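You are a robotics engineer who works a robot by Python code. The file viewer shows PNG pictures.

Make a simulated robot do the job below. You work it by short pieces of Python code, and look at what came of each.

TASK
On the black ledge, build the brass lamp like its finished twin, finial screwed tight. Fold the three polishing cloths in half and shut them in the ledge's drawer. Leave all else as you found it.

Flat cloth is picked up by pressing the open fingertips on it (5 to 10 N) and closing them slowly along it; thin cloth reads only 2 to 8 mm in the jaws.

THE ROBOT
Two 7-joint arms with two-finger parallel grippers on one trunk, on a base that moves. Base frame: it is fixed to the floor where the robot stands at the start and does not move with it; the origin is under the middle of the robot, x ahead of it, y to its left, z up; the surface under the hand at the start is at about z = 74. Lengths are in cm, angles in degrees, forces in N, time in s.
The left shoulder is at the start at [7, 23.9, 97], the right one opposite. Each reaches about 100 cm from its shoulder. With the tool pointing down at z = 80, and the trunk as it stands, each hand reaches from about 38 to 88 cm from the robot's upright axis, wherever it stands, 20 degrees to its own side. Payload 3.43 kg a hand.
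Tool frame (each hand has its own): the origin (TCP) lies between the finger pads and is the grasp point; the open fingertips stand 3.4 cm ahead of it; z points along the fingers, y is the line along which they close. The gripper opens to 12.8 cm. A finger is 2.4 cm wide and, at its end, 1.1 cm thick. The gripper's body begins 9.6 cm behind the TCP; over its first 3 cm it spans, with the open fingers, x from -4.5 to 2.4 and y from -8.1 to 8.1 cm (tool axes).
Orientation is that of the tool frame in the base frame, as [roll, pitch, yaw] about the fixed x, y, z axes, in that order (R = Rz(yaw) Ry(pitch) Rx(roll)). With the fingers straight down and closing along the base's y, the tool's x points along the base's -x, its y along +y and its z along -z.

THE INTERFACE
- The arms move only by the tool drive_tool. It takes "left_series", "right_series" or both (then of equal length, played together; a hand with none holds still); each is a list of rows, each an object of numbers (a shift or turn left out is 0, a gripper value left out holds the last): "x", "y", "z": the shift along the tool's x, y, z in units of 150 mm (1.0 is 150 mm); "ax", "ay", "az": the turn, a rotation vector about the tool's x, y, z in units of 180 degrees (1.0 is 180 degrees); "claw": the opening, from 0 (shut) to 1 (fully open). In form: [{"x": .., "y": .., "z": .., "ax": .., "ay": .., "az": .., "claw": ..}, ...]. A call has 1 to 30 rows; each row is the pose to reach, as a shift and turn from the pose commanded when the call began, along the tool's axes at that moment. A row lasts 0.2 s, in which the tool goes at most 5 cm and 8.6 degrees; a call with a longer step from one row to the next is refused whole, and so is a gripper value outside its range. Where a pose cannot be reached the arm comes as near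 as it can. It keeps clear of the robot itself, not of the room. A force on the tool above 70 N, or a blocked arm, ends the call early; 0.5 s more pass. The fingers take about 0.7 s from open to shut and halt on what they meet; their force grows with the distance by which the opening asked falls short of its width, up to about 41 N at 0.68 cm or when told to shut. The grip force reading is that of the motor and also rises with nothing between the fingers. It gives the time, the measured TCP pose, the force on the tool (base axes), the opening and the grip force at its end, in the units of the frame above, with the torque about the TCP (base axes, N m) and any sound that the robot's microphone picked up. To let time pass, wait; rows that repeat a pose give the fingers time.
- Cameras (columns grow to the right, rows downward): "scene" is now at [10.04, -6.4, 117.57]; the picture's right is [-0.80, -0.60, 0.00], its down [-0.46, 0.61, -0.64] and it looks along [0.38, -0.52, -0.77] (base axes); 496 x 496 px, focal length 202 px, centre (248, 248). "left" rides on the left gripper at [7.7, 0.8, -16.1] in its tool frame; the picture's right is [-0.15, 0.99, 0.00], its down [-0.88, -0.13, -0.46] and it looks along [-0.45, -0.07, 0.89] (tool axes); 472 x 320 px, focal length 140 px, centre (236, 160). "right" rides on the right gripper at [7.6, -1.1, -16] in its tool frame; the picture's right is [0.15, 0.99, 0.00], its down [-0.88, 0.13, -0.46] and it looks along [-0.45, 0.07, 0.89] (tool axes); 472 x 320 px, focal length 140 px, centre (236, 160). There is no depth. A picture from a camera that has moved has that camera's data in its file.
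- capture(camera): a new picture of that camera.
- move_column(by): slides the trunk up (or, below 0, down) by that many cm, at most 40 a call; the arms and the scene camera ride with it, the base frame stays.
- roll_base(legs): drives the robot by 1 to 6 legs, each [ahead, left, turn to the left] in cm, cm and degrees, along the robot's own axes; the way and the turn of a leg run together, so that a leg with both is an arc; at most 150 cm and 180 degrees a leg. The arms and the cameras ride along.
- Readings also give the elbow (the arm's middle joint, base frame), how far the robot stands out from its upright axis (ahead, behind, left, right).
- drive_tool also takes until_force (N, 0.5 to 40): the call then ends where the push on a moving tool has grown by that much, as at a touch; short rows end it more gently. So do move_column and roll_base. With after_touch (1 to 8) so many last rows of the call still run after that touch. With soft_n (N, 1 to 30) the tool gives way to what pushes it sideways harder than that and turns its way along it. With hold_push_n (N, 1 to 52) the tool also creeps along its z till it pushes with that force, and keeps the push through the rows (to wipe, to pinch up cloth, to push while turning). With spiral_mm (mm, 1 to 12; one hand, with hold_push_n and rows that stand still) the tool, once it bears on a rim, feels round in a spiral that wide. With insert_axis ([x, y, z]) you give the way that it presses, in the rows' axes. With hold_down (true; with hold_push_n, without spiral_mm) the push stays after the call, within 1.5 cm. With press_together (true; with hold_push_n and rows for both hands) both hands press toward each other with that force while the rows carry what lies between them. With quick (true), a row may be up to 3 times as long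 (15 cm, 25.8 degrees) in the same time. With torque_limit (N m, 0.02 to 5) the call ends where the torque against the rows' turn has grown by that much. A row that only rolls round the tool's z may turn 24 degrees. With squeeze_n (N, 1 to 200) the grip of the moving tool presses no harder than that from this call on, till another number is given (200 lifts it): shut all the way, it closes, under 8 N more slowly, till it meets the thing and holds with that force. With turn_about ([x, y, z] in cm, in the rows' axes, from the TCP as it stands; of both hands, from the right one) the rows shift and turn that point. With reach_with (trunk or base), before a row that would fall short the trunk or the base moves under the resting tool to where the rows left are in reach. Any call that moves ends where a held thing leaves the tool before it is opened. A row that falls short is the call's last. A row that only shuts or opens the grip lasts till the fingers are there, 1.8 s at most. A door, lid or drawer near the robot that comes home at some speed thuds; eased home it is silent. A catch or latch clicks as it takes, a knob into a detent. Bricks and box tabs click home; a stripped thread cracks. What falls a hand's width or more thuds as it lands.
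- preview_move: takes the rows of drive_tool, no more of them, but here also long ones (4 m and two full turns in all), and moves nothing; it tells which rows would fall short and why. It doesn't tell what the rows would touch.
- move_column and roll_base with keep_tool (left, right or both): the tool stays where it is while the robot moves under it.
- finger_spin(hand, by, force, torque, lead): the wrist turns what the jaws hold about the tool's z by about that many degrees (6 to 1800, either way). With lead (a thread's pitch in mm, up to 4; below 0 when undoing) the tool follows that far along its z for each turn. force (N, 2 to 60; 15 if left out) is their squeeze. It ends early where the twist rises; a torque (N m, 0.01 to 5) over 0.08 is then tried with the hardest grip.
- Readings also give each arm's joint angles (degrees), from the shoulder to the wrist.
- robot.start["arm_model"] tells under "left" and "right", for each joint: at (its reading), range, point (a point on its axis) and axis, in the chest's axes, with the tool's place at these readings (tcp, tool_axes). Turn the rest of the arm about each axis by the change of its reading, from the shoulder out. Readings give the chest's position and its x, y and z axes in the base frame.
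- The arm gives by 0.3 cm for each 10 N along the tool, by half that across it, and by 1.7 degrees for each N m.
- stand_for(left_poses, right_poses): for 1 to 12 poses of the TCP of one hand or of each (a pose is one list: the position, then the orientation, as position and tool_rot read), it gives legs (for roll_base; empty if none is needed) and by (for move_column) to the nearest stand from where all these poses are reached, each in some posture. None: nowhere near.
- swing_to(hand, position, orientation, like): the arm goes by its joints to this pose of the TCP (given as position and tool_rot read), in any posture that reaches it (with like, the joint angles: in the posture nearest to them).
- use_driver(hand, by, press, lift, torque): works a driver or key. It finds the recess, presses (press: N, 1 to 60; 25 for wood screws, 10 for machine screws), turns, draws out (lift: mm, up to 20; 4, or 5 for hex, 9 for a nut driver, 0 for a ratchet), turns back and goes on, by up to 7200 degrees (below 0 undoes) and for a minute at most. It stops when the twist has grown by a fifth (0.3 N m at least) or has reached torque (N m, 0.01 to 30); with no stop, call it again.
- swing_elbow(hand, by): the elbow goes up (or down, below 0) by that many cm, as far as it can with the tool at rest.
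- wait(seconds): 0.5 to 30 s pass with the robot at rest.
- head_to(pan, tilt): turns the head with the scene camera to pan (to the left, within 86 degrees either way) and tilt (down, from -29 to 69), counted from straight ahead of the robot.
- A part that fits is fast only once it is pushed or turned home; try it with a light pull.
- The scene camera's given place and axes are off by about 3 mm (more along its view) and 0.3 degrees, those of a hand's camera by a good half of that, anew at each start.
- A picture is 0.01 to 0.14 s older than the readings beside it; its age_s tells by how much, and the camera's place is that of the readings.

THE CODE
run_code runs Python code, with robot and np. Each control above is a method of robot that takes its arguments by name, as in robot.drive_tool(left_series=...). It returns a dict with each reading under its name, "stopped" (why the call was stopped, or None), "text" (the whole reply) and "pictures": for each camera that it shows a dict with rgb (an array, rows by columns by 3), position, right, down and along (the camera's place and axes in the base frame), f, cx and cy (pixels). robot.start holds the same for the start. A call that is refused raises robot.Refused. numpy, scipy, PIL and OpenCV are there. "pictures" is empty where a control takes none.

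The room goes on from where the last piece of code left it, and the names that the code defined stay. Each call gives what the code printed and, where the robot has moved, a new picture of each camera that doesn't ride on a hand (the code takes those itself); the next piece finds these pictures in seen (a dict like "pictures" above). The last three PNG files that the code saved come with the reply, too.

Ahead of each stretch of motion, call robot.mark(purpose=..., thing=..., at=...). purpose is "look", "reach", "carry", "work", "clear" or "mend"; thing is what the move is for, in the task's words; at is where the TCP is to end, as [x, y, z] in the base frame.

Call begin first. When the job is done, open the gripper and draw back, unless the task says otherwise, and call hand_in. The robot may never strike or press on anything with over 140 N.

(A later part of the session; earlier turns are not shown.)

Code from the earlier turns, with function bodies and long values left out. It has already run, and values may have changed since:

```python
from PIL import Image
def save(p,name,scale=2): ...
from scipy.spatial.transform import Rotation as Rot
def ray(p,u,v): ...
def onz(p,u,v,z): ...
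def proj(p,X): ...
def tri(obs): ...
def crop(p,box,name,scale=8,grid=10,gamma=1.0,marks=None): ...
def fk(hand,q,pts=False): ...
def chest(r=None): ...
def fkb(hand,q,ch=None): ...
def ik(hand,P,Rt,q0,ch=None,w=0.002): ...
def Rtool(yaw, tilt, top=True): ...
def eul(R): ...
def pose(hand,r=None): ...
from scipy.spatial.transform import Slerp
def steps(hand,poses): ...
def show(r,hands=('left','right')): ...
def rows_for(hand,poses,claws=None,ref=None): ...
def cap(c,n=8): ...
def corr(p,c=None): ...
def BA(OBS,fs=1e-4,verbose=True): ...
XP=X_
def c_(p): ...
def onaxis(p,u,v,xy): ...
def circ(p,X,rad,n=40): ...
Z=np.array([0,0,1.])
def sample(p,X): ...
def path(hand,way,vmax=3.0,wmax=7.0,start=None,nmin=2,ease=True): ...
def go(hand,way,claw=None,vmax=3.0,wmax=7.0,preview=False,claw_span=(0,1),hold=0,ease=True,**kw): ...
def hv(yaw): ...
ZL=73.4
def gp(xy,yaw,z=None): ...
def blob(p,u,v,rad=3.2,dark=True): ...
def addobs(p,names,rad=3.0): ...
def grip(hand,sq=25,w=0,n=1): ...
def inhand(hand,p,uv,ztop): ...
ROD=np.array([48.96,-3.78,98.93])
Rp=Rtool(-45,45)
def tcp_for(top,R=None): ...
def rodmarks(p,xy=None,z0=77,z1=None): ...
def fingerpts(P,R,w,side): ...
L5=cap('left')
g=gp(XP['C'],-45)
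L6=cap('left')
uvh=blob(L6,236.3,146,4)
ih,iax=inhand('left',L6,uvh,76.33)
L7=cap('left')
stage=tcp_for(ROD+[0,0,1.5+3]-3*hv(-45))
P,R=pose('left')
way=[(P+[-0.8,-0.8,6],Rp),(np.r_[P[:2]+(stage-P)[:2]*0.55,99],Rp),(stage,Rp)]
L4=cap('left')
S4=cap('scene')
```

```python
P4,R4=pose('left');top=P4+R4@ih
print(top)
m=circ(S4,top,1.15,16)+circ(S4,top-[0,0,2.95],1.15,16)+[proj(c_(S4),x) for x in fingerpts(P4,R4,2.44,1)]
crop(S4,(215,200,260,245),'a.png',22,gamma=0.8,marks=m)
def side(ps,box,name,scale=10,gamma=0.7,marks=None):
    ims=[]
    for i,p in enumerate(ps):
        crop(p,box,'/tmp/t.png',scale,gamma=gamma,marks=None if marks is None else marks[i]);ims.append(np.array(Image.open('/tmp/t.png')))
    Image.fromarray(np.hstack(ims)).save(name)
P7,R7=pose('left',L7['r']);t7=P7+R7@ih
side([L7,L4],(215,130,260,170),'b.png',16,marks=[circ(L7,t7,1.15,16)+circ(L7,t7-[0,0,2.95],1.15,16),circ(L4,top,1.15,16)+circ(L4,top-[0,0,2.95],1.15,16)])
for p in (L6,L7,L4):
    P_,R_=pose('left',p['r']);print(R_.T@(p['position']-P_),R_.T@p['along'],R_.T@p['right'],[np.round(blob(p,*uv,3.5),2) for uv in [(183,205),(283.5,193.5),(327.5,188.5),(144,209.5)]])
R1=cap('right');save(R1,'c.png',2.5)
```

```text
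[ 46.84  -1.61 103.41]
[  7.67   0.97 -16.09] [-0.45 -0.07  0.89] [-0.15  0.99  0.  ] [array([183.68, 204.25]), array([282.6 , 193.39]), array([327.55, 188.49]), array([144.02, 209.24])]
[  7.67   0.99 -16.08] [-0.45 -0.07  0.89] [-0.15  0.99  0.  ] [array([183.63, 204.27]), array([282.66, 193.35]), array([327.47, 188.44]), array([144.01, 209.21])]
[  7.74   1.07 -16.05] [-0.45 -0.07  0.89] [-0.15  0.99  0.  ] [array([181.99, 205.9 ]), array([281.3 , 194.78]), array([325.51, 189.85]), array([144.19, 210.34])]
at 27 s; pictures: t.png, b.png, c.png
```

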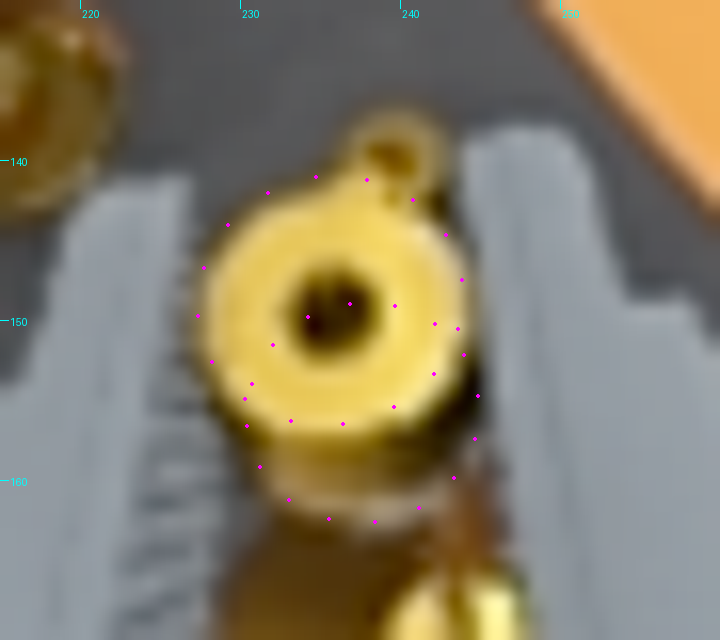

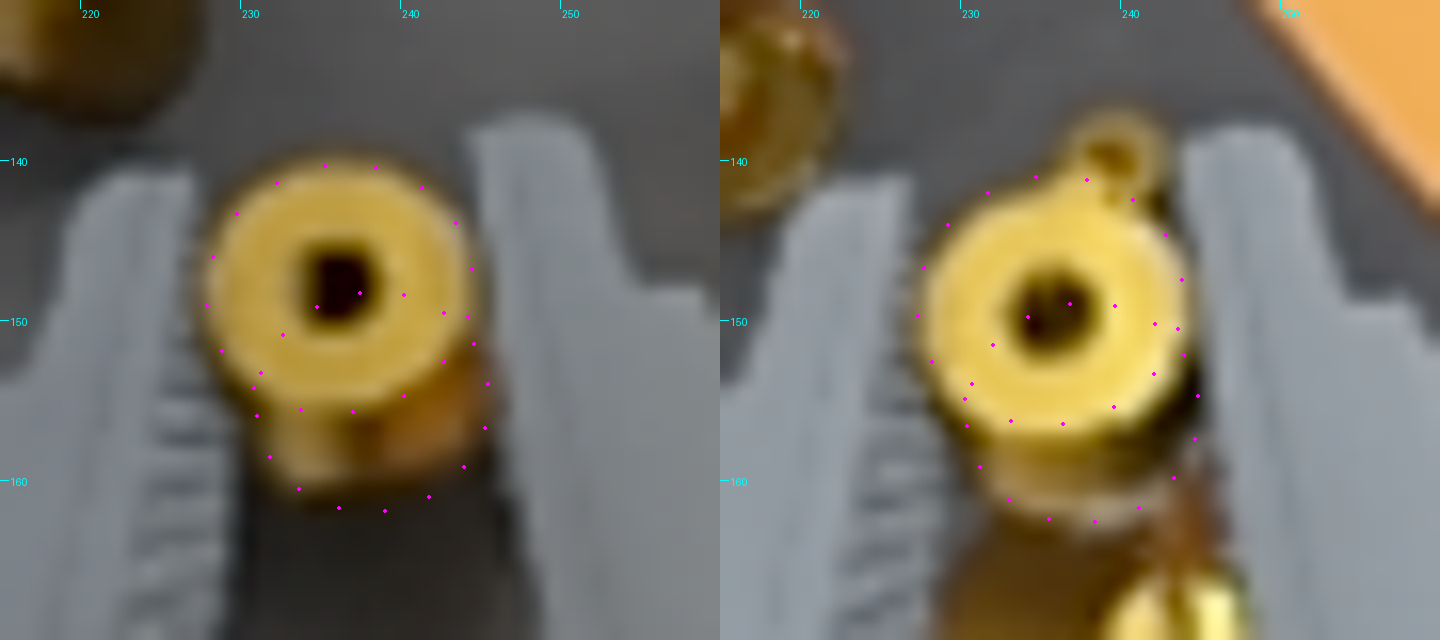

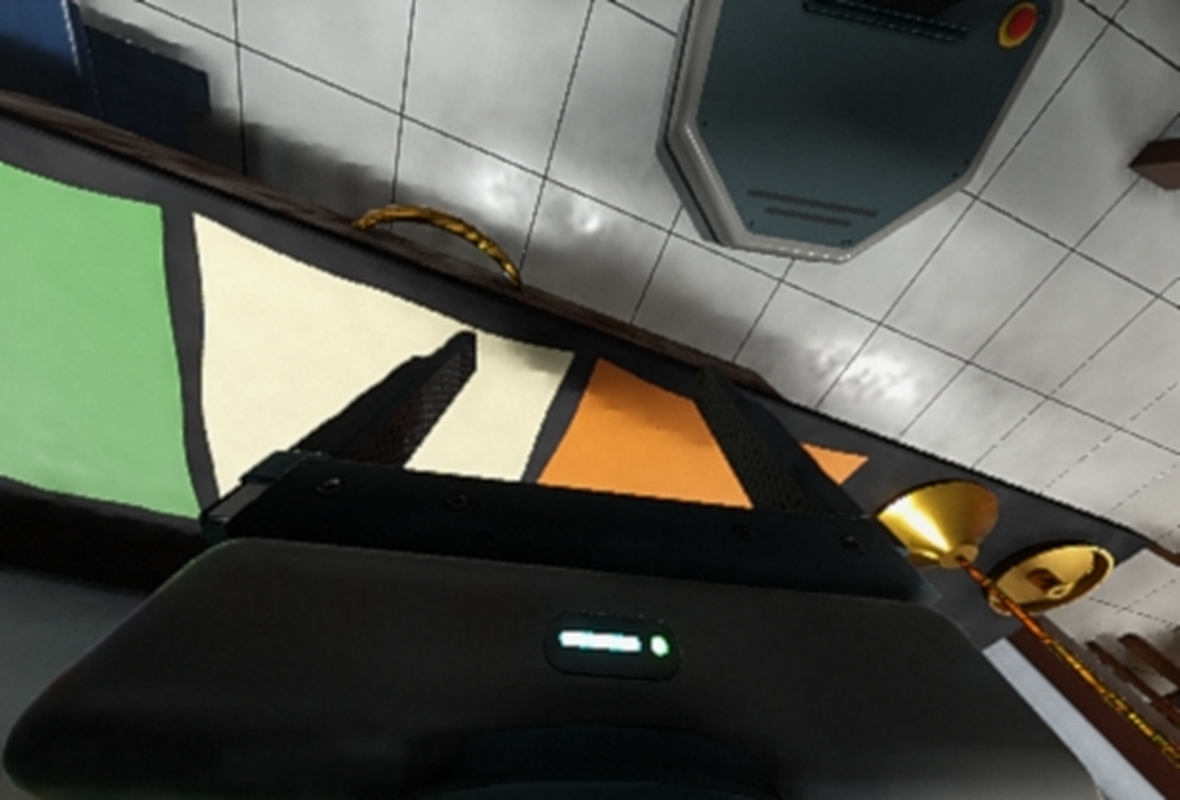

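View /workdir/runs/start0/a.png

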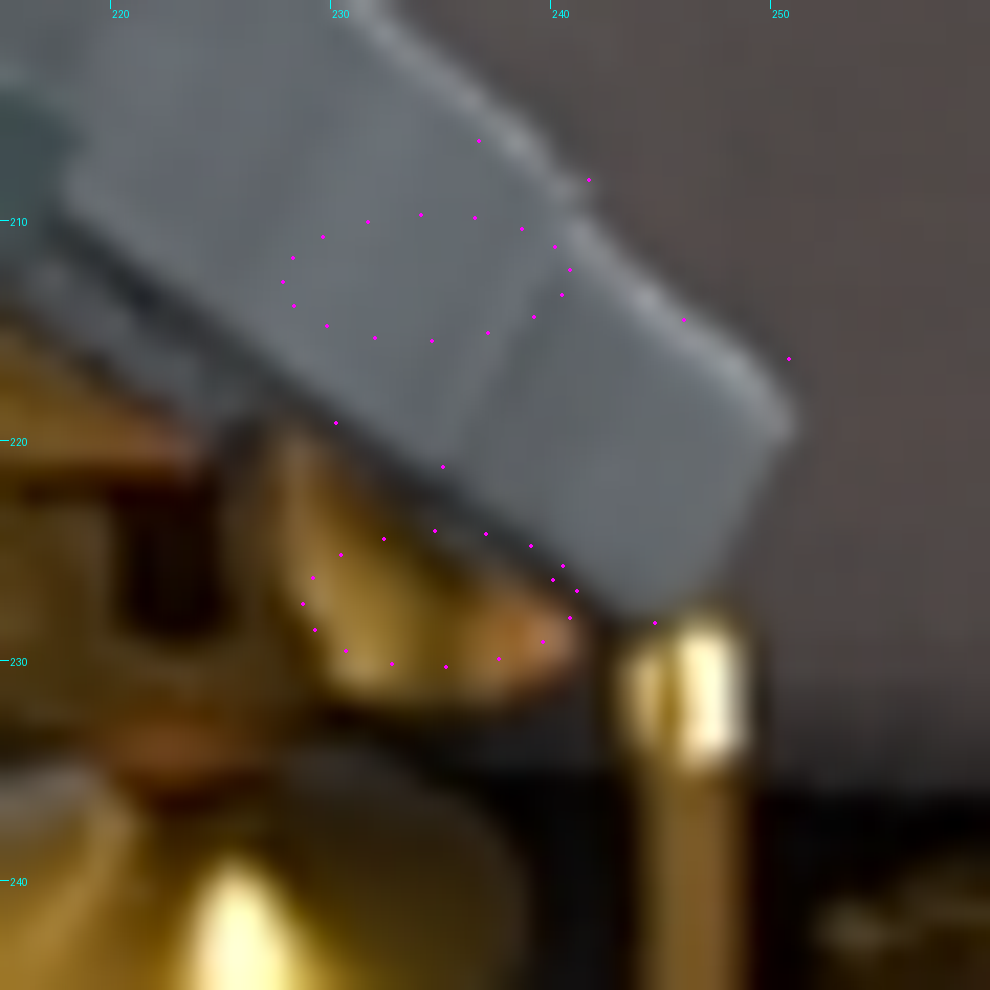

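```python
def side(ps,box,name,scale=10,gamma=0.7,marks=None):
    ims=[]
    for i,p in enumerate(ps):
        b=box[i] if isinstance(box,list) else box
        crop(p,b,'/tmp/t.bmp',scale,gamma=gamma,marks=None if marks is None else marks[i]);ims.append(np.array(Image.open('/tmp/t.bmp')))
    h=max(i.shape[0] for i in ims)
    Image.fromarray(np.hstack([np.pad(i,((0,h-i.shape[0]),(0,4),(0,0))) for i in ims])).save(name)
uvh=blob(L4,*uvh,4)
ih,iax=inhand('left',L4,uvh,103.3);print(ih,onz(c_(L4),*uvh,103.3), onz(c_(L4),244,170.7,76.7),onz(c_(L4),237,142.2,98.9))
HS=3.15
ROD=np.array([48.97,-3.80,98.93])
go('left',[(tcp_for(ROD+[0,0,HS+0.6]),Rp)],vmax=1.2,hold=1)
L8=cap('left');S8=cap('scene')
P8,R8=pose('left');top=P8+R8@ih;uvh=blob(L8,*uvh,4);print(top,onz(c_(L8),*uvh,top[2]))
side([L8,S8],[(215,130,260,190),(225,205,265,250)],'a.png',16,marks=[rodmarks(L8)+circ(L8,top,1.15,16),rodmarks(S8)+circ(S8,top-[0,0,HS],1.15,16)])
```

```text
[0.27 0.02 1.65] [ 46.75  -1.53 103.3 ] [48.93 -3.9  76.7 ] [48.96 -3.82 98.9 ]
t 28.5 stopped: None
left pos [47.97, -2.84, 103.69] rot [179.9, -45.0, -44.8] F [-0.4, -0.1, -1.3] T [-0.04, -0.06, 0.05] w 2.44 g 41.6 q [106.0, 25.4, -62.4, 128.4, 83.2, -85.8, -117.7] elb [45.0, 39.7, 109.5]
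  > left joints allow a turn about the tool's z of: [50.0, -290.0]
base [-0.31, -0.39, -0.0] chest [0.31, -0.13, 96.95]
[ 48.92  -3.82 102.71] [ 48.94  -3.81 102.71]
at 29 s; pictures: scene, a.png
```

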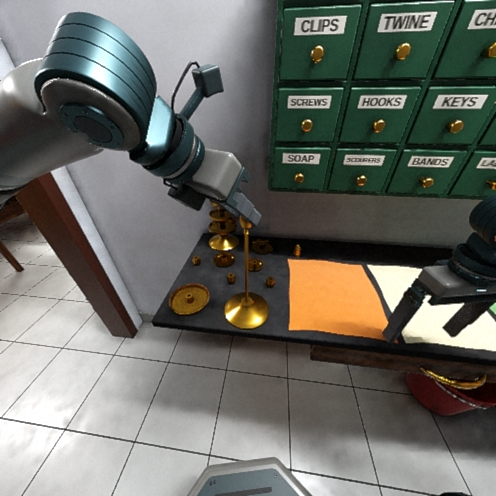

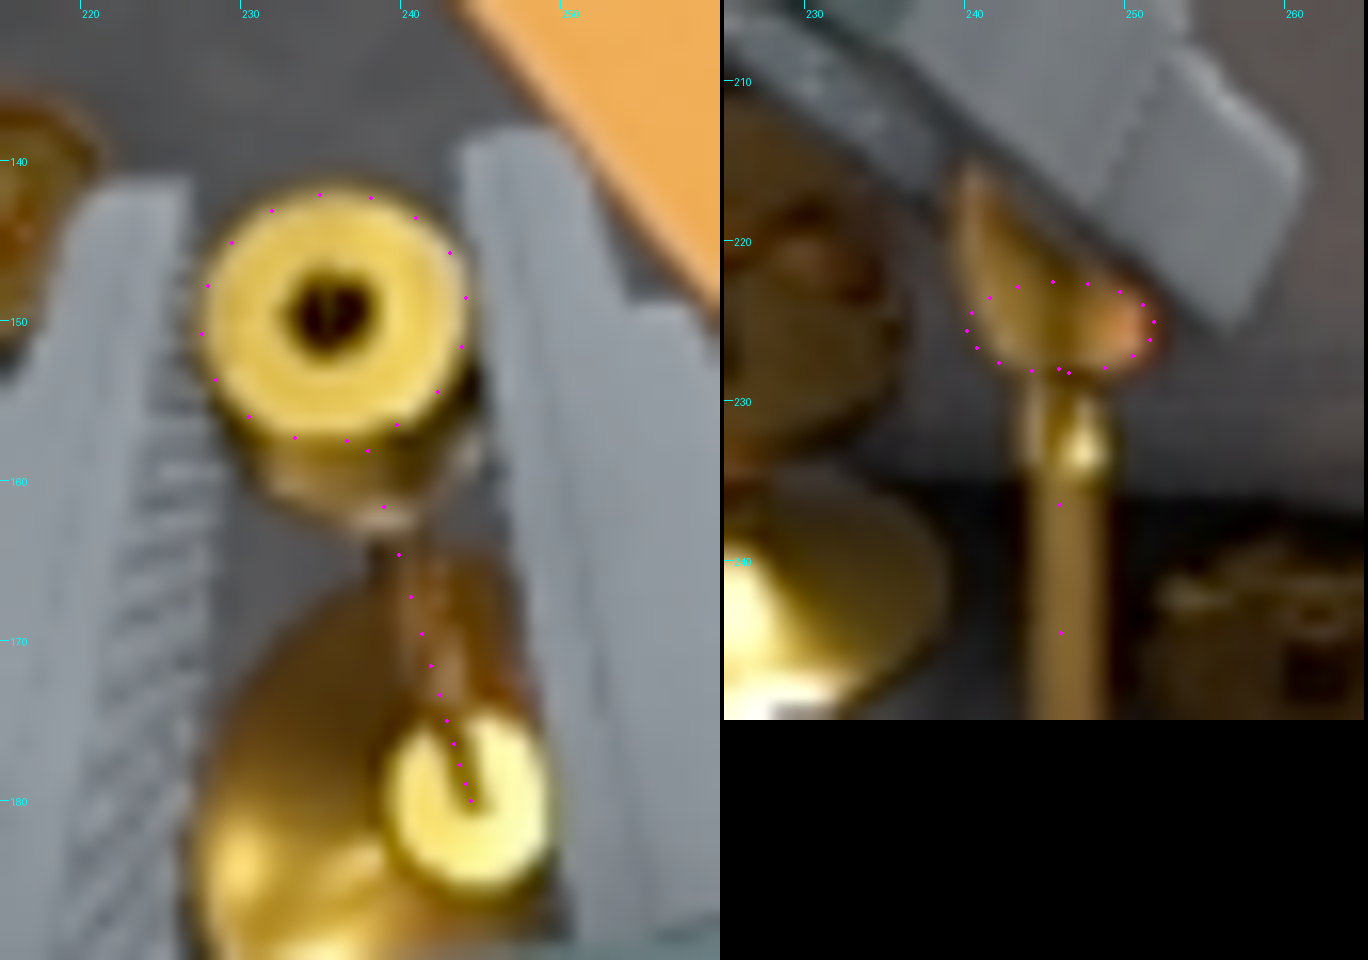

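```python
def vmove(hand,dz,step=0.5,dxy=(0,0),hold=0,**kw):
    P,R=pose(hand);n=max(1,int(np.ceil(abs(dz)/step)))
    poses=[(P+np.array([dxy[0],dxy[1],dz])*(i+1)/n,R) for i in range(n)];poses+=[poses[-1]]*hold
    r=robot.drive_tool(**{hand+'_series':rows_for(hand,poses)},**kw);show(r,(hand,));return r
vmove('left',-3.0,0.3,until_force=4)
L8=cap('left');S8=cap('scene')
P8,R8=pose('left');top=P8+R8@ih;uvh=blob(L8,*uvh,4);print(top,onz(c_(L8),*uvh,top[2]))
side([L8,S8],[(215,130,260,190),(225,205,265,250)],'a.png',16,marks=[rodmarks(L8)+circ(L8,top,1.15,16),rodmarks(S8)+circ(S8,top-[0,0,HS],1.15,16)])
```

```text
t 29.9 stopped: stopped in row 4 (left hand): the force on the tool changed by as much as was asked; the commanded pose now lies on the row's line, as far along as the tool got
left pos [47.97, -2.83, 103.07] rot [-180.0, -44.9, -44.9] F [-0.6, 0.9, -1.8] T [0.03, 0.07, -0.07] w 2.44 g 40.9 q [105.5, 25.5, -62.7, 129.0, 82.6, -85.6, -117.5] elb [45.1, 39.7, 109.1]
  > left joints allow a turn about the tool's z of: [50.0, -290.0]
  > stopped in row 4 (left hand): the force on the tool changed by as much as was asked; the commanded pose now lies on the row's line, as far along as the tool got
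base [-0.31, -0.39, -0.0] chest [0.29, -0.12, 96.95]
[ 48.92  -3.8  102.09] [ 48.93  -3.8  102.09]
at 30 s; pictures: scene, a.png
```

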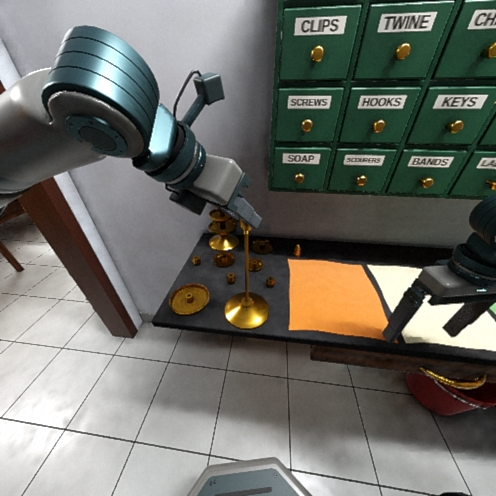

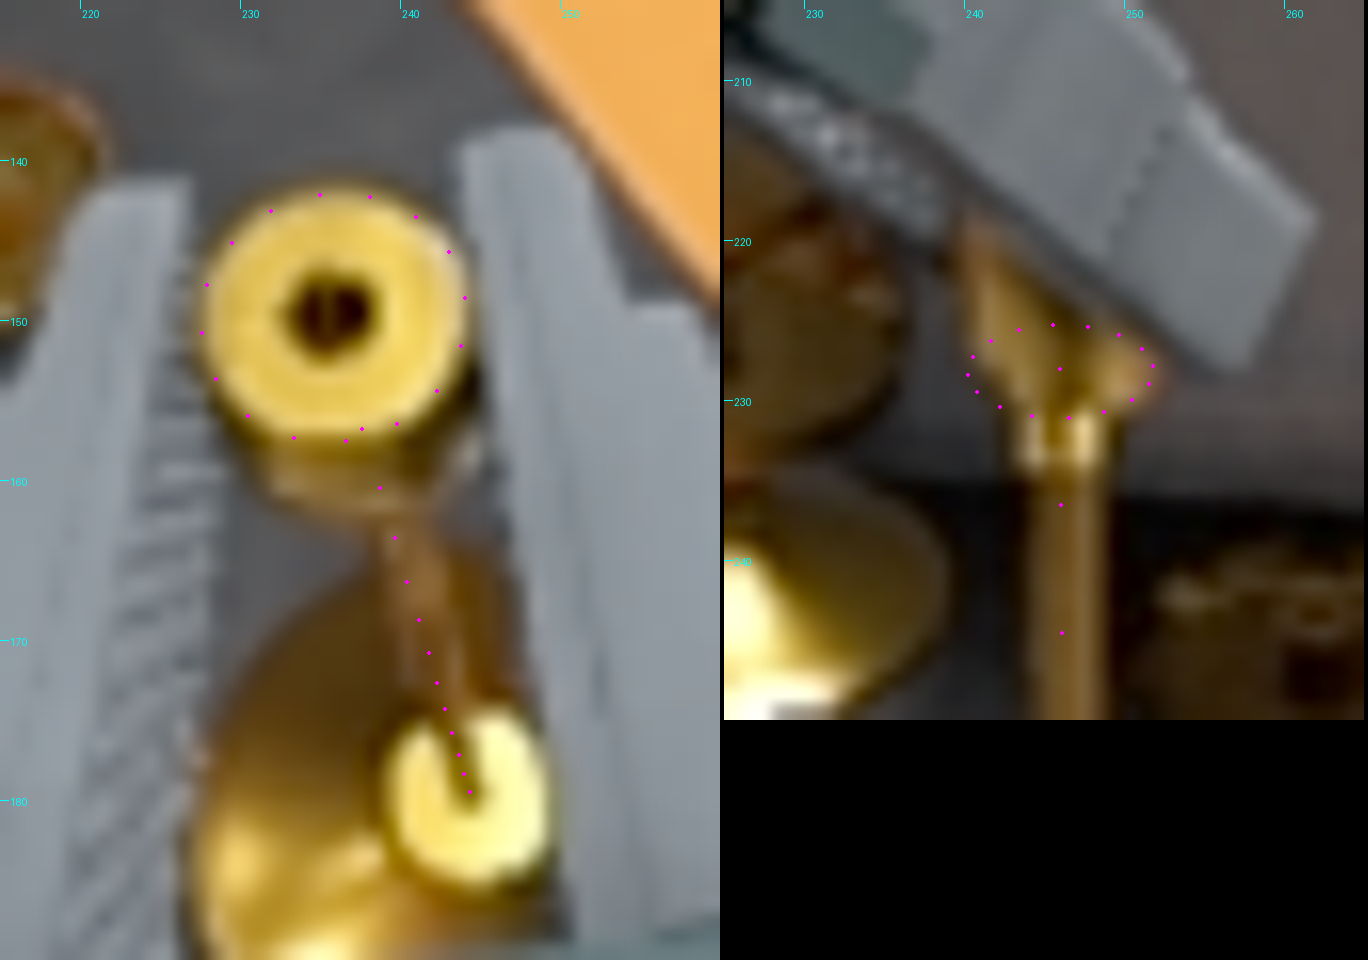

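```python
P,R=pose('left');dn=(R.T@-Z).tolist()
r=robot.drive_tool(left_series=[{'x':0.0}]*3,hold_push_n=6,spiral_mm=3,insert_axis=dn);show(r,('left',))
L8=cap('left');S8=cap('scene')
P8,R8=pose('left');top=P8+R8@ih;uvh=blob(L8,*uvh,4);print(top,onz(c_(L8),*uvh,top[2]))
side([L8,S8],[(215,130,260,190),(225,205,265,270)],'a.png',16,marks=[rodmarks(L8)+circ(L8,top,1.15,16),rodmarks(S8)+circ(S8,top-[0,0,HS],1.15,16)])
```

```text
t 40.6 stopped: None
left pos [47.86, -2.73, 95.1] rot [179.6, -46.9, -45.1] F [-0.4, 0.7, -0.7] T [-0.01, -0.01, -0.05] w 2.44 g 40.9 q [97.2, 27.1, -67.9, 137.4, 70.1, -83.0, -113.2] elb [46.1, 40.8, 103.1]
  > left joints allow a turn about the tool's z of: [60.0, -300.0]
  > the left tool went since the first touch: [-0.04, 0.13, -6.84]
base [-0.31, -0.39, -0.0] chest [0.3, -0.12, 96.95]
[48.82 -3.74 94.17] [48.98 -3.77 94.17]
at 41 s; pictures: scene, a.png
```

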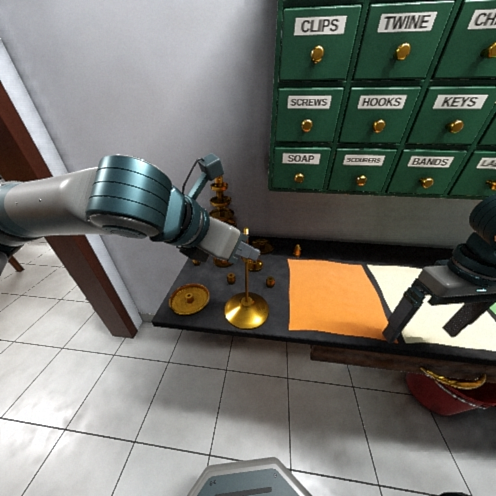

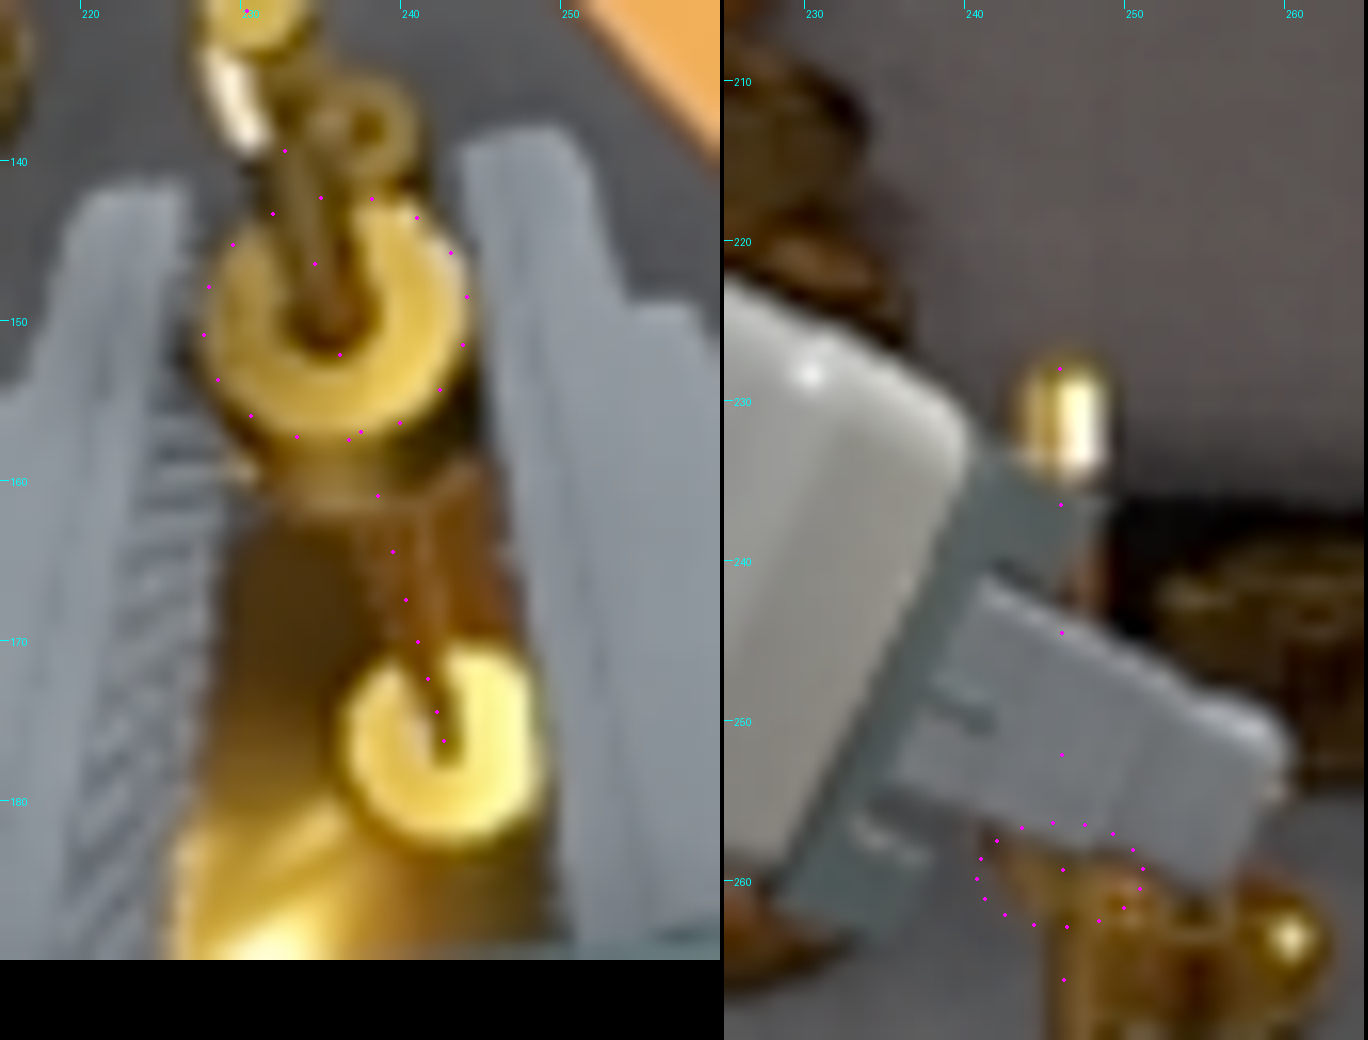

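```python
P,R=pose('left')
print(robot.preview_move(left_series=rows_for('left',[(P-[0,0,15*(i+1)/5],R) for i in range(5)]))['text'])
vmove('left',-15,0.5,until_force=5)
L8=cap('left');S8=cap('scene')
P8,R8=pose('left');top=P8+R8@ih;print(top)
side([L8,S8],[(205,100,270,190),(215,240,275,330)],'a.png',11,marks=[rodmarks(L8)+circ(L8,top,1.15,16),rodmarks(S8)+circ(S8,top-[0,0,HS],1.15,16)])
```

```text
every row is in reach
t 47.2 stopped: stopped in row 30 (left hand): the force on the tool changed by as much as was asked; the commanded pose now lies on the row's line, as far along as the tool got
left pos [47.85, -2.72, 81.14] rot [179.6, -46.9, -45.2] F [-0.2, -0.2, 0.3] T [0.0, 0.02, 0.0] w 2.44 g 41.3 q [82.0, 28.4, -80.4, 142.7, 46.8, -80.8, -111.5] elb [45.9, 41.5, 92.1]
  > left joints allow a turn about the tool's z of: [140.0, -320.0]
  > stopped in row 30 (left hand): the force on the tool changed by as much as was asked; the commanded pose now lies on the row's line, as far along as the tool got
base [-0.31, -0.39, -0.0] chest [0.3, -0.13, 96.93]
[48.81 -3.73 80.21]
at 47 s; pictures: scene, a.png
```

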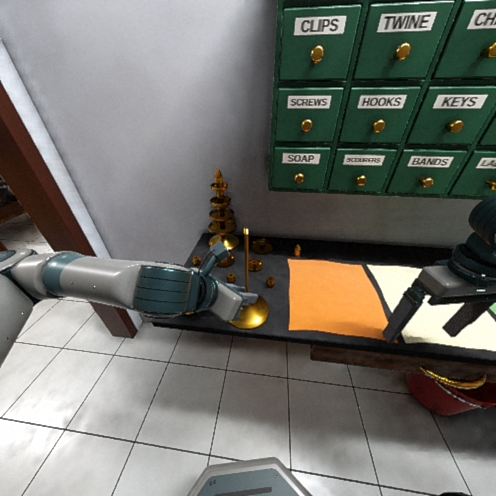

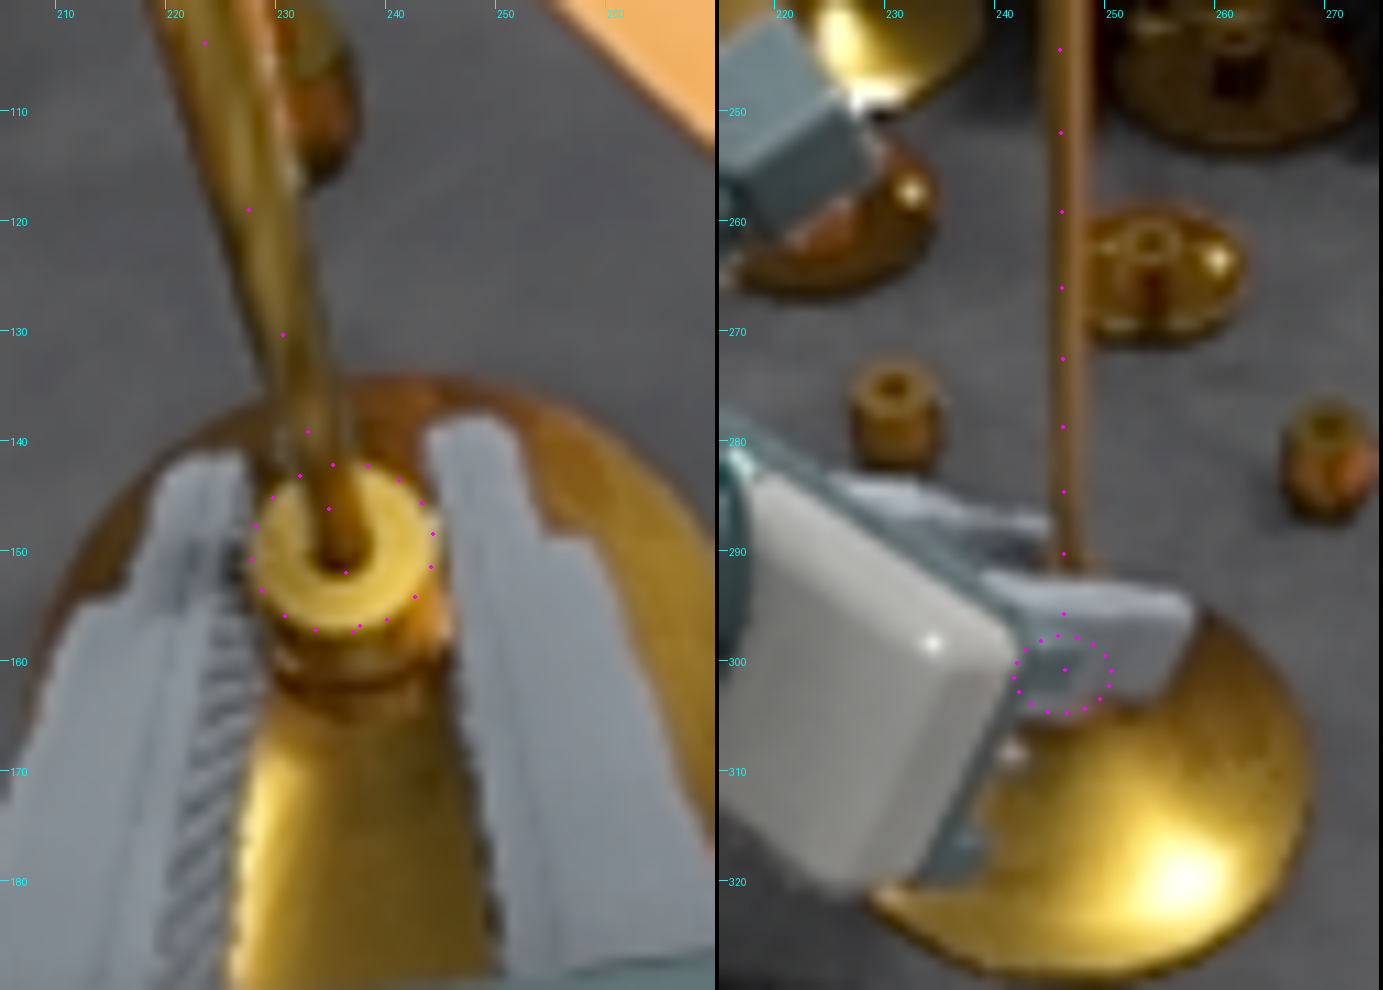

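```python
g=gp(XP['big'],-50)
way=[(gp(ROD,-58,83.5)[0]-3.3*hv(-58),Rtool(-58,45)),(np.array([48.5,7,84.5]),Rtool(-57,45)),(g[0]+[0,0,4.3]-0.5*hv(-50),g[1])]
go('left',way,preview=True,vmax=2.2,wmax=5)
```

```text
12 [2.25 4.64] every row is in reach
at 47 s; pictures: scene
```

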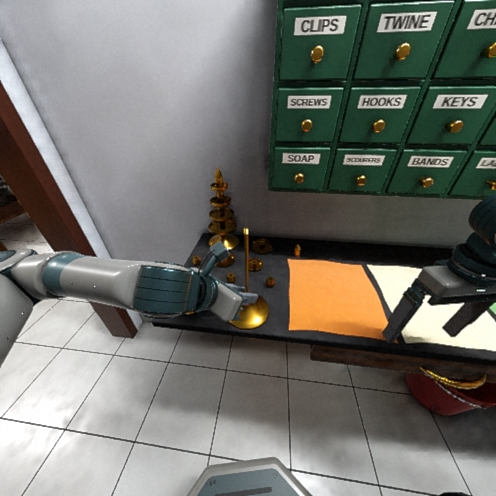

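```python
def opn(hand,w,**kw):
    r=robot.drive_tool(**{hand+'_series':[{'claw':w/12.8}]},**kw);show(r,(hand,));return r
robot.mark(purpose="clear",thing="first spacer",at=way[0][0].tolist())
opn('left',4.4)
robot.mark(purpose="reach",thing="largest dish of the lamp",at=g[0].tolist())
go('left',way,vmax=2.2,wmax=5)
L9=cap('left');S9=cap('scene')
uv=blob(L9,*proj(c_(L9),XP['big']),3);print(uv,onz(c_(L9),*uv,75.5),XP['big'])
crop(L9,(180,100,340,200),'a.png',8,gamma=0.9,marks=circ(L9,XP['big'],1.0,16)+circ(L9,XP['big']-[0,0,0.8],5.4,40)+rodmarks(L9))
crop(S9,(215,215,285,335),'b.png',9,gamma=0.8,marks=rodmarks(S9))
```

```text
t 47.8 stopped: None
left pos [47.94, -2.79, 81.14] rot [179.6, -46.8, -45.1] F [0.3, 0.3, -0.2] T [-0.05, 0.01, -0.02] w 4.44 g 0.1 q [82.0, 28.3, -80.4, 142.5, 46.8, -80.7, -111.6] elb [46.0, 41.41, 92.1]
  > left joints allow a turn about the tool's z of: [140.0, -320.0]
base [-0.31, -0.39, -0.0] chest [0.3, -0.12, 96.95]
t 50.9 stopped: None
left pos [52.17, 13.58, 81.26] rot [-179.9, -45.3, -49.8] F [-0.2, 0.2, -0.1] T [-0.04, -0.05, 0.0] w 4.44 g 0.2 q [81.6, 58.4, -77.7, 138.7, 66.0, -58.1, -144.0] elb [32.0, 58.8, 94.0]
  > left joints allow a turn about the tool's z of: [30.0, -340.0]
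base [-0.31, -0.39, -0.0] chest [0.27, -0.04, 96.95]
(np.float64(238.20342205323195), np.float64(155.44839760999457)) [53.58 11.97 75.5 ] [53.59 11.96 75.58]
at 51 s; pictures: scene, a.png, b.png
```

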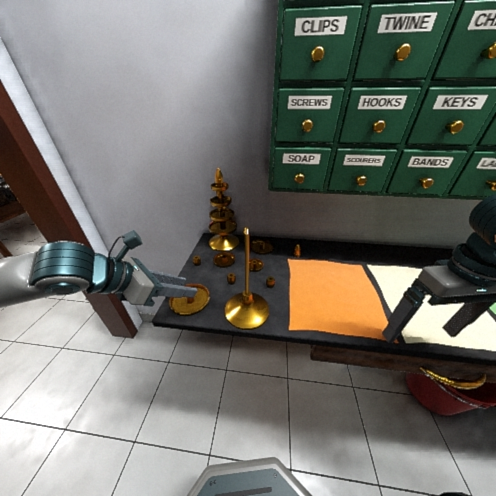

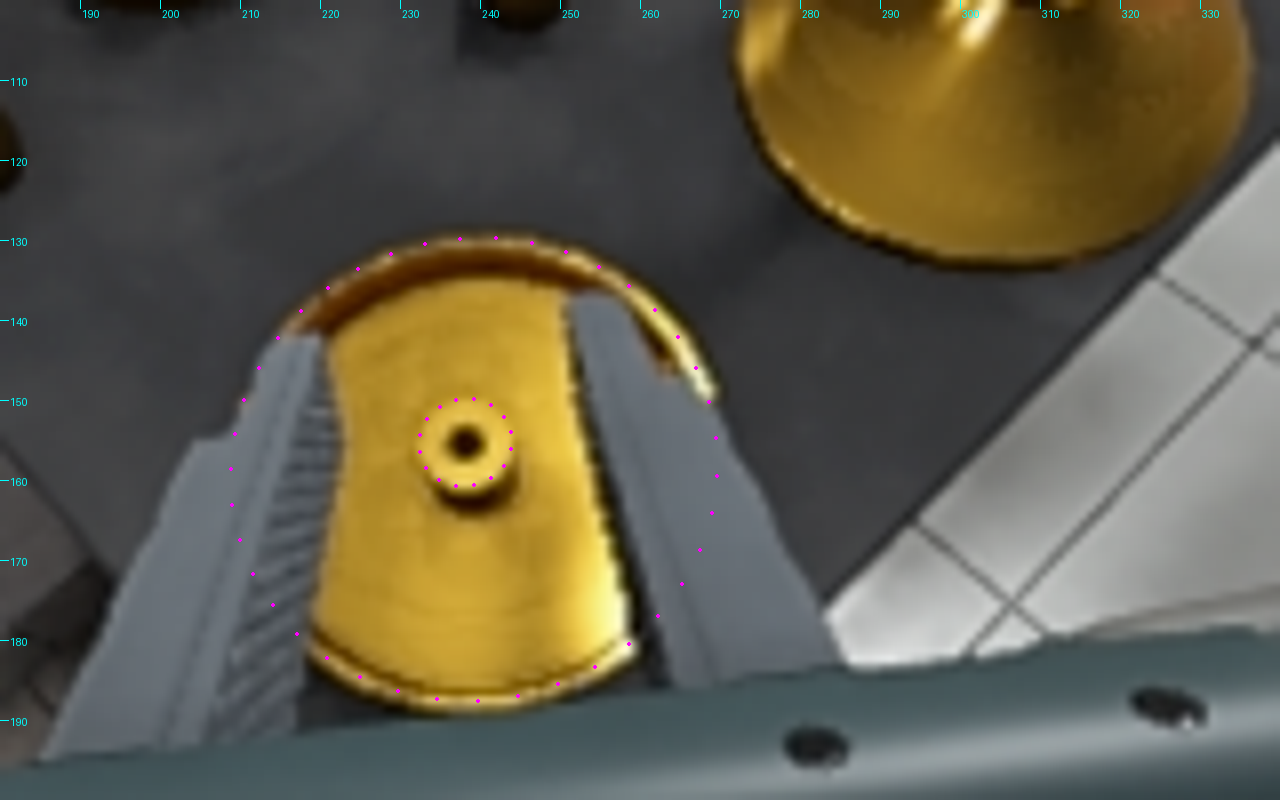

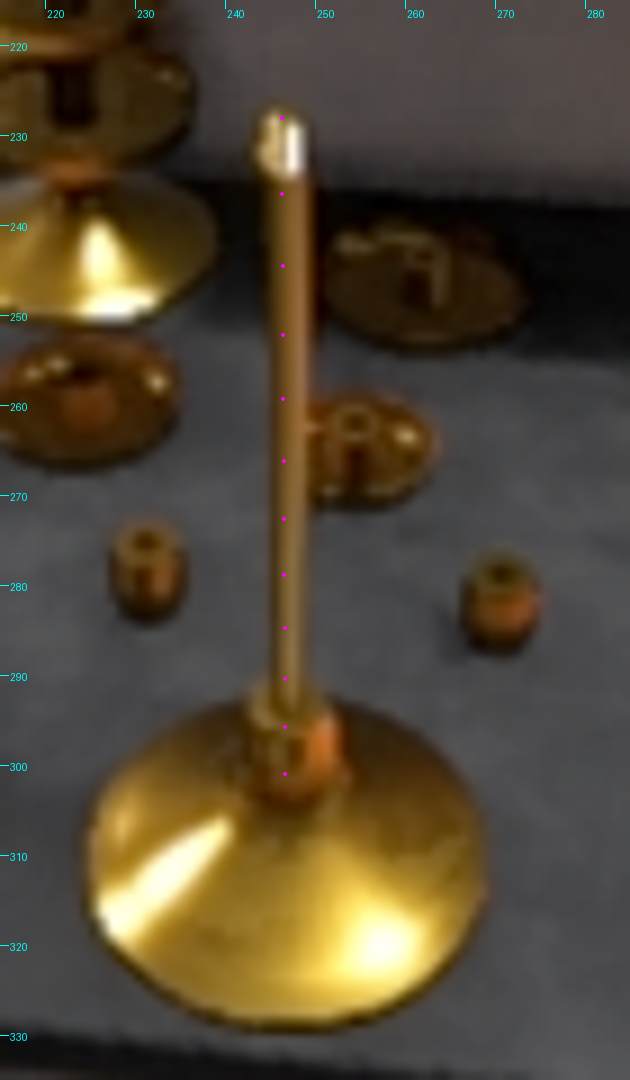

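```python
g=gp([53.58,11.97],-50,77.0)
go('left',[g],vmax=1.2,until_force=5)
grip('left',200)
La=cap('left');P,R=pose('left')
uvh=blob(La,*proj(c_(La),XP['big']),3.5);print(uvh)
ih,iax=inhand('left',La,uvh,75.55);print(ih,iax)
robot.mark(purpose="carry",thing="largest dish onto the lamp's rod",at=gp(ROD,-55,84)[0].tolist())
go('left',[(P+[0,0,3],R)],vmax=0.8)
Lb=cap('left');print(blob(Lb,*uvh,3.5))
side([La,Lb],(190,110,285,195),'a.png',7,gamma=0.9)
```

```text
t 53.5 stopped: stopped in row 6 (left hand): the force on the tool changed by as much as was asked; the commanded pose now lies on the row's line, as far along as the tool got
left pos [52.62, 13.14, 77.49] rot [-180.0, -45.3, -50.2] F [0.7, 0.0, 1.0] T [-0.01, -0.05, 0.05] w 4.44 g 0.2 q [77.0, 57.7, -79.6, 137.6, 60.2, -55.7, -144.3] elb [32.1, 58.4, 91.8]
  > left joints allow a turn about the tool's z of: [30.0, -350.0]
  > stopped in row 6 (left hand): the force on the tool changed by as much as was asked; the commanded pose now lies on the row's line, as far along as the tool got
base [-0.31, -0.39, -0.0] chest [0.28, -0.05, 96.94]
t 54.3 stopped: None
left pos [52.58, 13.17, 77.49] rot [-180.0, -45.2, -50.2] F [0.4, -0.3, 2.5] T [-0.1, -0.03, -0.01] w 2.0 g 41.4 q [77.0, 57.7, -79.6, 137.7, 60.2, -55.8, -144.3] elb [32.1, 58.4, 91.8]
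  > left joints allow a turn about the tool's z of: [30.0, -350.0]
base [-0.31, -0.39, -0.0] chest [0.27, -0.06, 96.96]
(np.float64(236.58570177064206), np.float64(150.75466246609497))
[-0.33 -0.    2.42] [ 0.71 -0.   -0.7 ]
t 56.0 stopped: None
left pos [52.65, 13.18, 80.41] rot [179.9, -45.1, -50.1] F [0.4, -0.4, -2.2] T [0.08, 0.09, -0.02] w 2.0 g 40.7 q [80.6, 57.6, -78.0, 137.7, 65.2, -57.7, -144.7] elb [32.4, 58.4, 93.5]
  > left joints allow a turn about the tool's z of: [30.0, -340.0]
base [-0.31, -0.39, -0.0] chest [0.29, -0.04, 96.95]
(np.float64(236.58076349712078), np.float64(150.69385577738157))
at 56 s; pictures: scene, a.png
```

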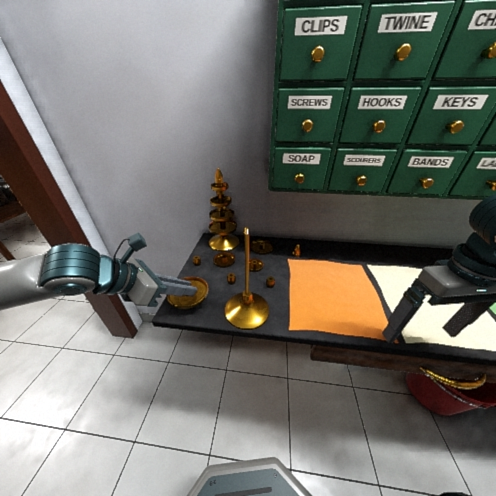

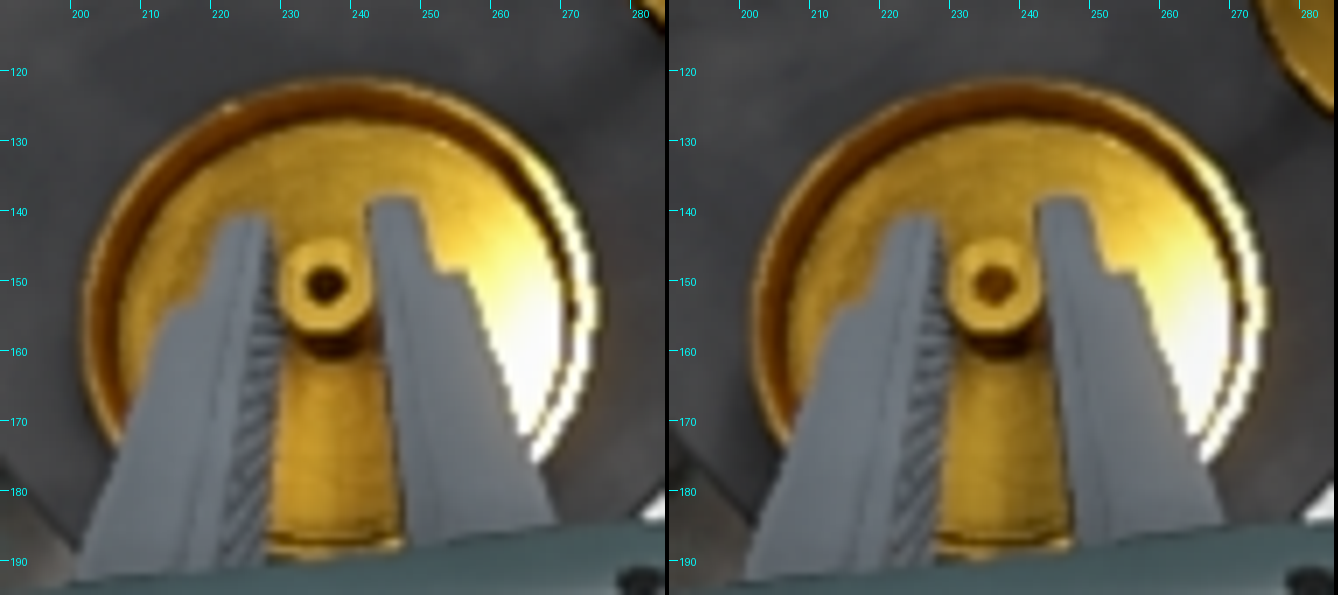

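```python
HD=2.2
Rp=Rtool(-55,45)
ROD=np.array([48.97,-3.79,98.9])
def carry_way(hand,Rp,h,clear=7.5,over=0.6):
    P,R=pose(hand);top=P+R@ih
    d=top[:2]-ROD[:2];L=np.linalg.norm(d);d/=L
    zt=ROD[2]+h
    mid=Slerp([0,1],Rot.from_matrix([R,Rp]))
    w=[]
    for (rad,z,f) in [(max(clear+1.5,L-1.5),top[2]+(zt-top[2])*0.45,0.4),(clear,zt+0.3,0.85),(clear*0.4,zt+1.6,1),(0,zt+over,1)]:
        Rm=mid(f).as_matrix();w.append((np.r_[ROD[:2]+d*rad,z]-Rm@ih,Rm))
    return w
way=carry_way('left',Rp,HD,clear=8.5)
go('left',way,vmax=2.2)
def chk(h,rad,name='a.png',sb=(215,200,280,250)):
    global uvh,Lc,Sc,top
    Lc=cap('left');Sc=cap('scene');P8,R8=pose('left');top=P8+R8@ih
    uvh=blob(Lc,*proj(c_(Lc),top),3.5);tv=onz(c_(Lc),*uvh,top[2]);print('top by tool',top,'by picture',tv,'px',np.round(uvh,2),'axis',R8@iax)
    side([Lc,Sc],[(195,115,280,195),sb],name,10,marks=[rodmarks(Lc)+circ(Lc,top,1.05,16)+(circ(Lc,top-[0,0,0.8],rad,32) if rad>2 else []),rodmarks(Sc)+(circ(Sc,top-[0,0,0.8],rad,32) if rad>2 else circ(Sc,top-[0,0,h],rad,16))],gamma=0.85)
    return tv
tv=chk(HD,5.4)
```

```text
t 60.2 stopped: None
left pos [48.13, -2.68, 103.69] rot [-179.9, -44.8, -55.0] F [0.1, 0.4, -2.1] T [-0.01, 0.08, -0.05] w 2.0 g 40.8 q [110.4, 30.9, -69.6, 126.3, 89.9, -72.1, -130.9] elb [42.5, 43.3, 111.4]
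  > left joints allow a turn about the tool's z of: [40.0, -300.0]
base [-0.31, -0.39, -0.0] chest [0.31, -0.11, 96.91]
top by tool [ 48.98  -3.88 101.74] by picture [ 49.02  -3.92 101.74] px [235.99 150.99] axis [ 0.   -0.01  1.  ]
at 60 s; pictures: scene, a.png
```

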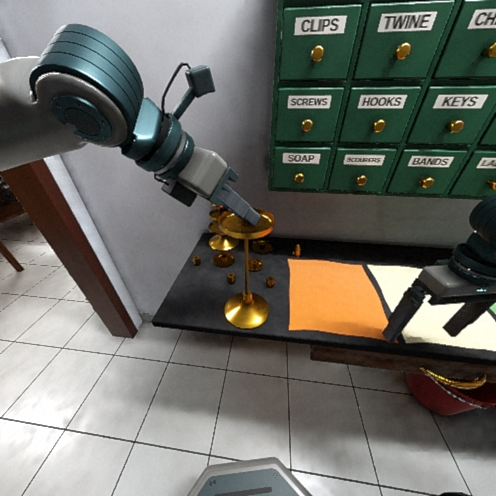

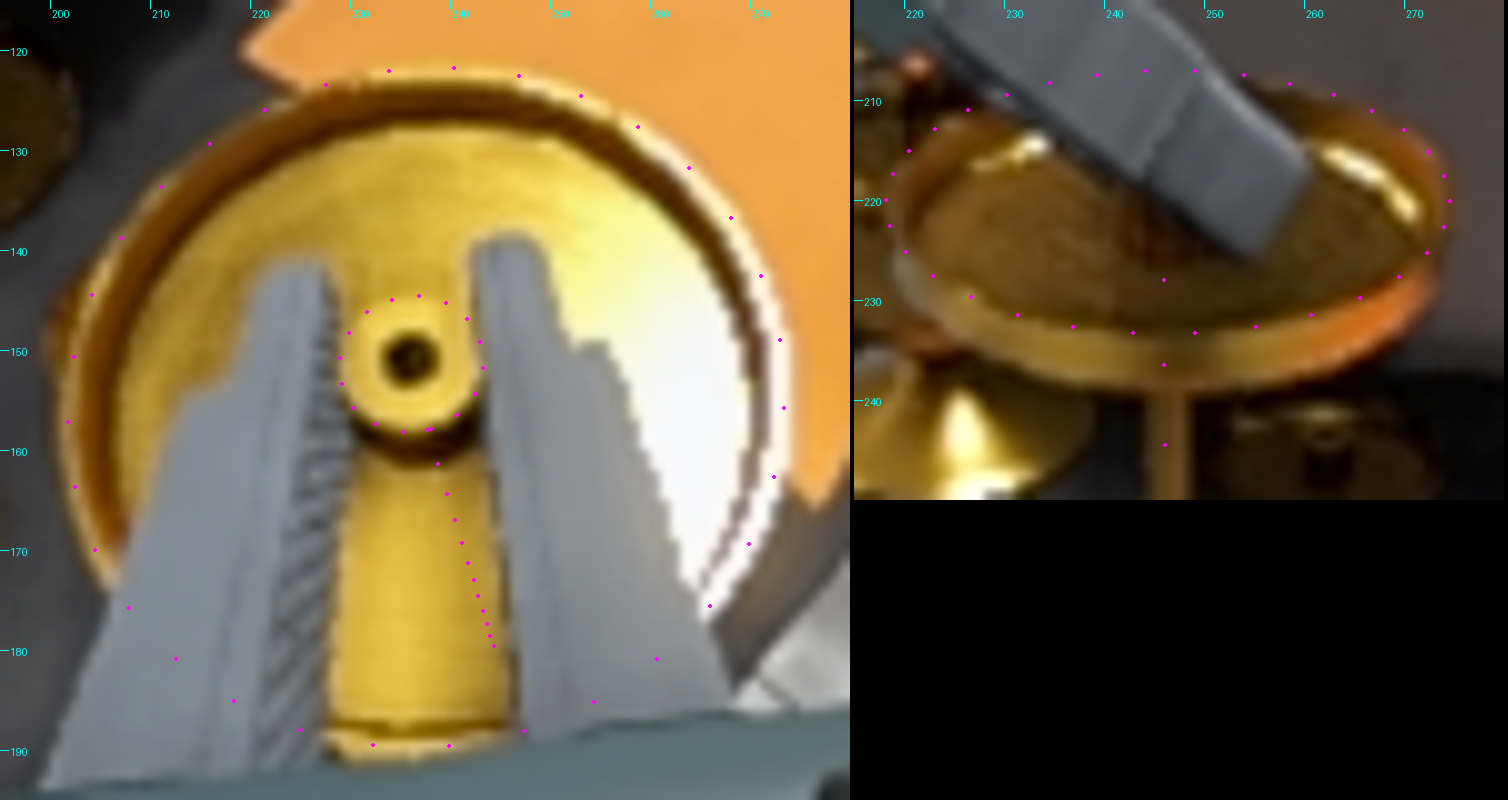

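```python
def thread_on(hand,dxy,depth=2.4):
    P,R=pose(hand);n=int(depth/0.3)
    poses=[(P+np.array([dxy[0],dxy[1],-0.3*(i+1)]),R) for i in range(n)]
    r=robot.drive_tool(**{hand+'_series':rows_for(hand,poses)},until_force=4);show(r,(hand,))
    return r
def spiral(hand,n=6,mm=3):
    P,R=pose(hand);dn=(R.T@-Z).tolist()
    r=robot.drive_tool(**{hand+'_series':[{'x':0.0}]*2},hold_push_n=n,spiral_mm=mm,insert_axis=dn);show(r,(hand,));return r
r=thread_on('left',(-0.03,0.08))
if r['stopped']: spiral('left')
tv=chk(HD,5.4,sb=(215,215,280,285))
```

```text
t 62.2 stopped: None
left pos [48.11, -2.66, 101.32] rot [-179.9, -44.8, -55.1] F [0.1, -0.7, -2.5] T [0.12, 0.01, 0.05] w 2.0 g 41.6 q [108.3, 31.3, -70.8, 128.7, 86.8, -71.2, -129.5] elb [42.9, 43.6, 110.0]
  > left joints allow a turn about the tool's z of: [40.0, -300.0]
base [-0.31, -0.39, -0.0] chest [0.32, -0.11, 96.91]
top by tool [48.96 -3.86 99.37] by picture [49.08 -3.98 99.37] px [235.69 150.25] axis [ 0.   -0.01  1.  ]
at 62 s; pictures: scene, a.png
```

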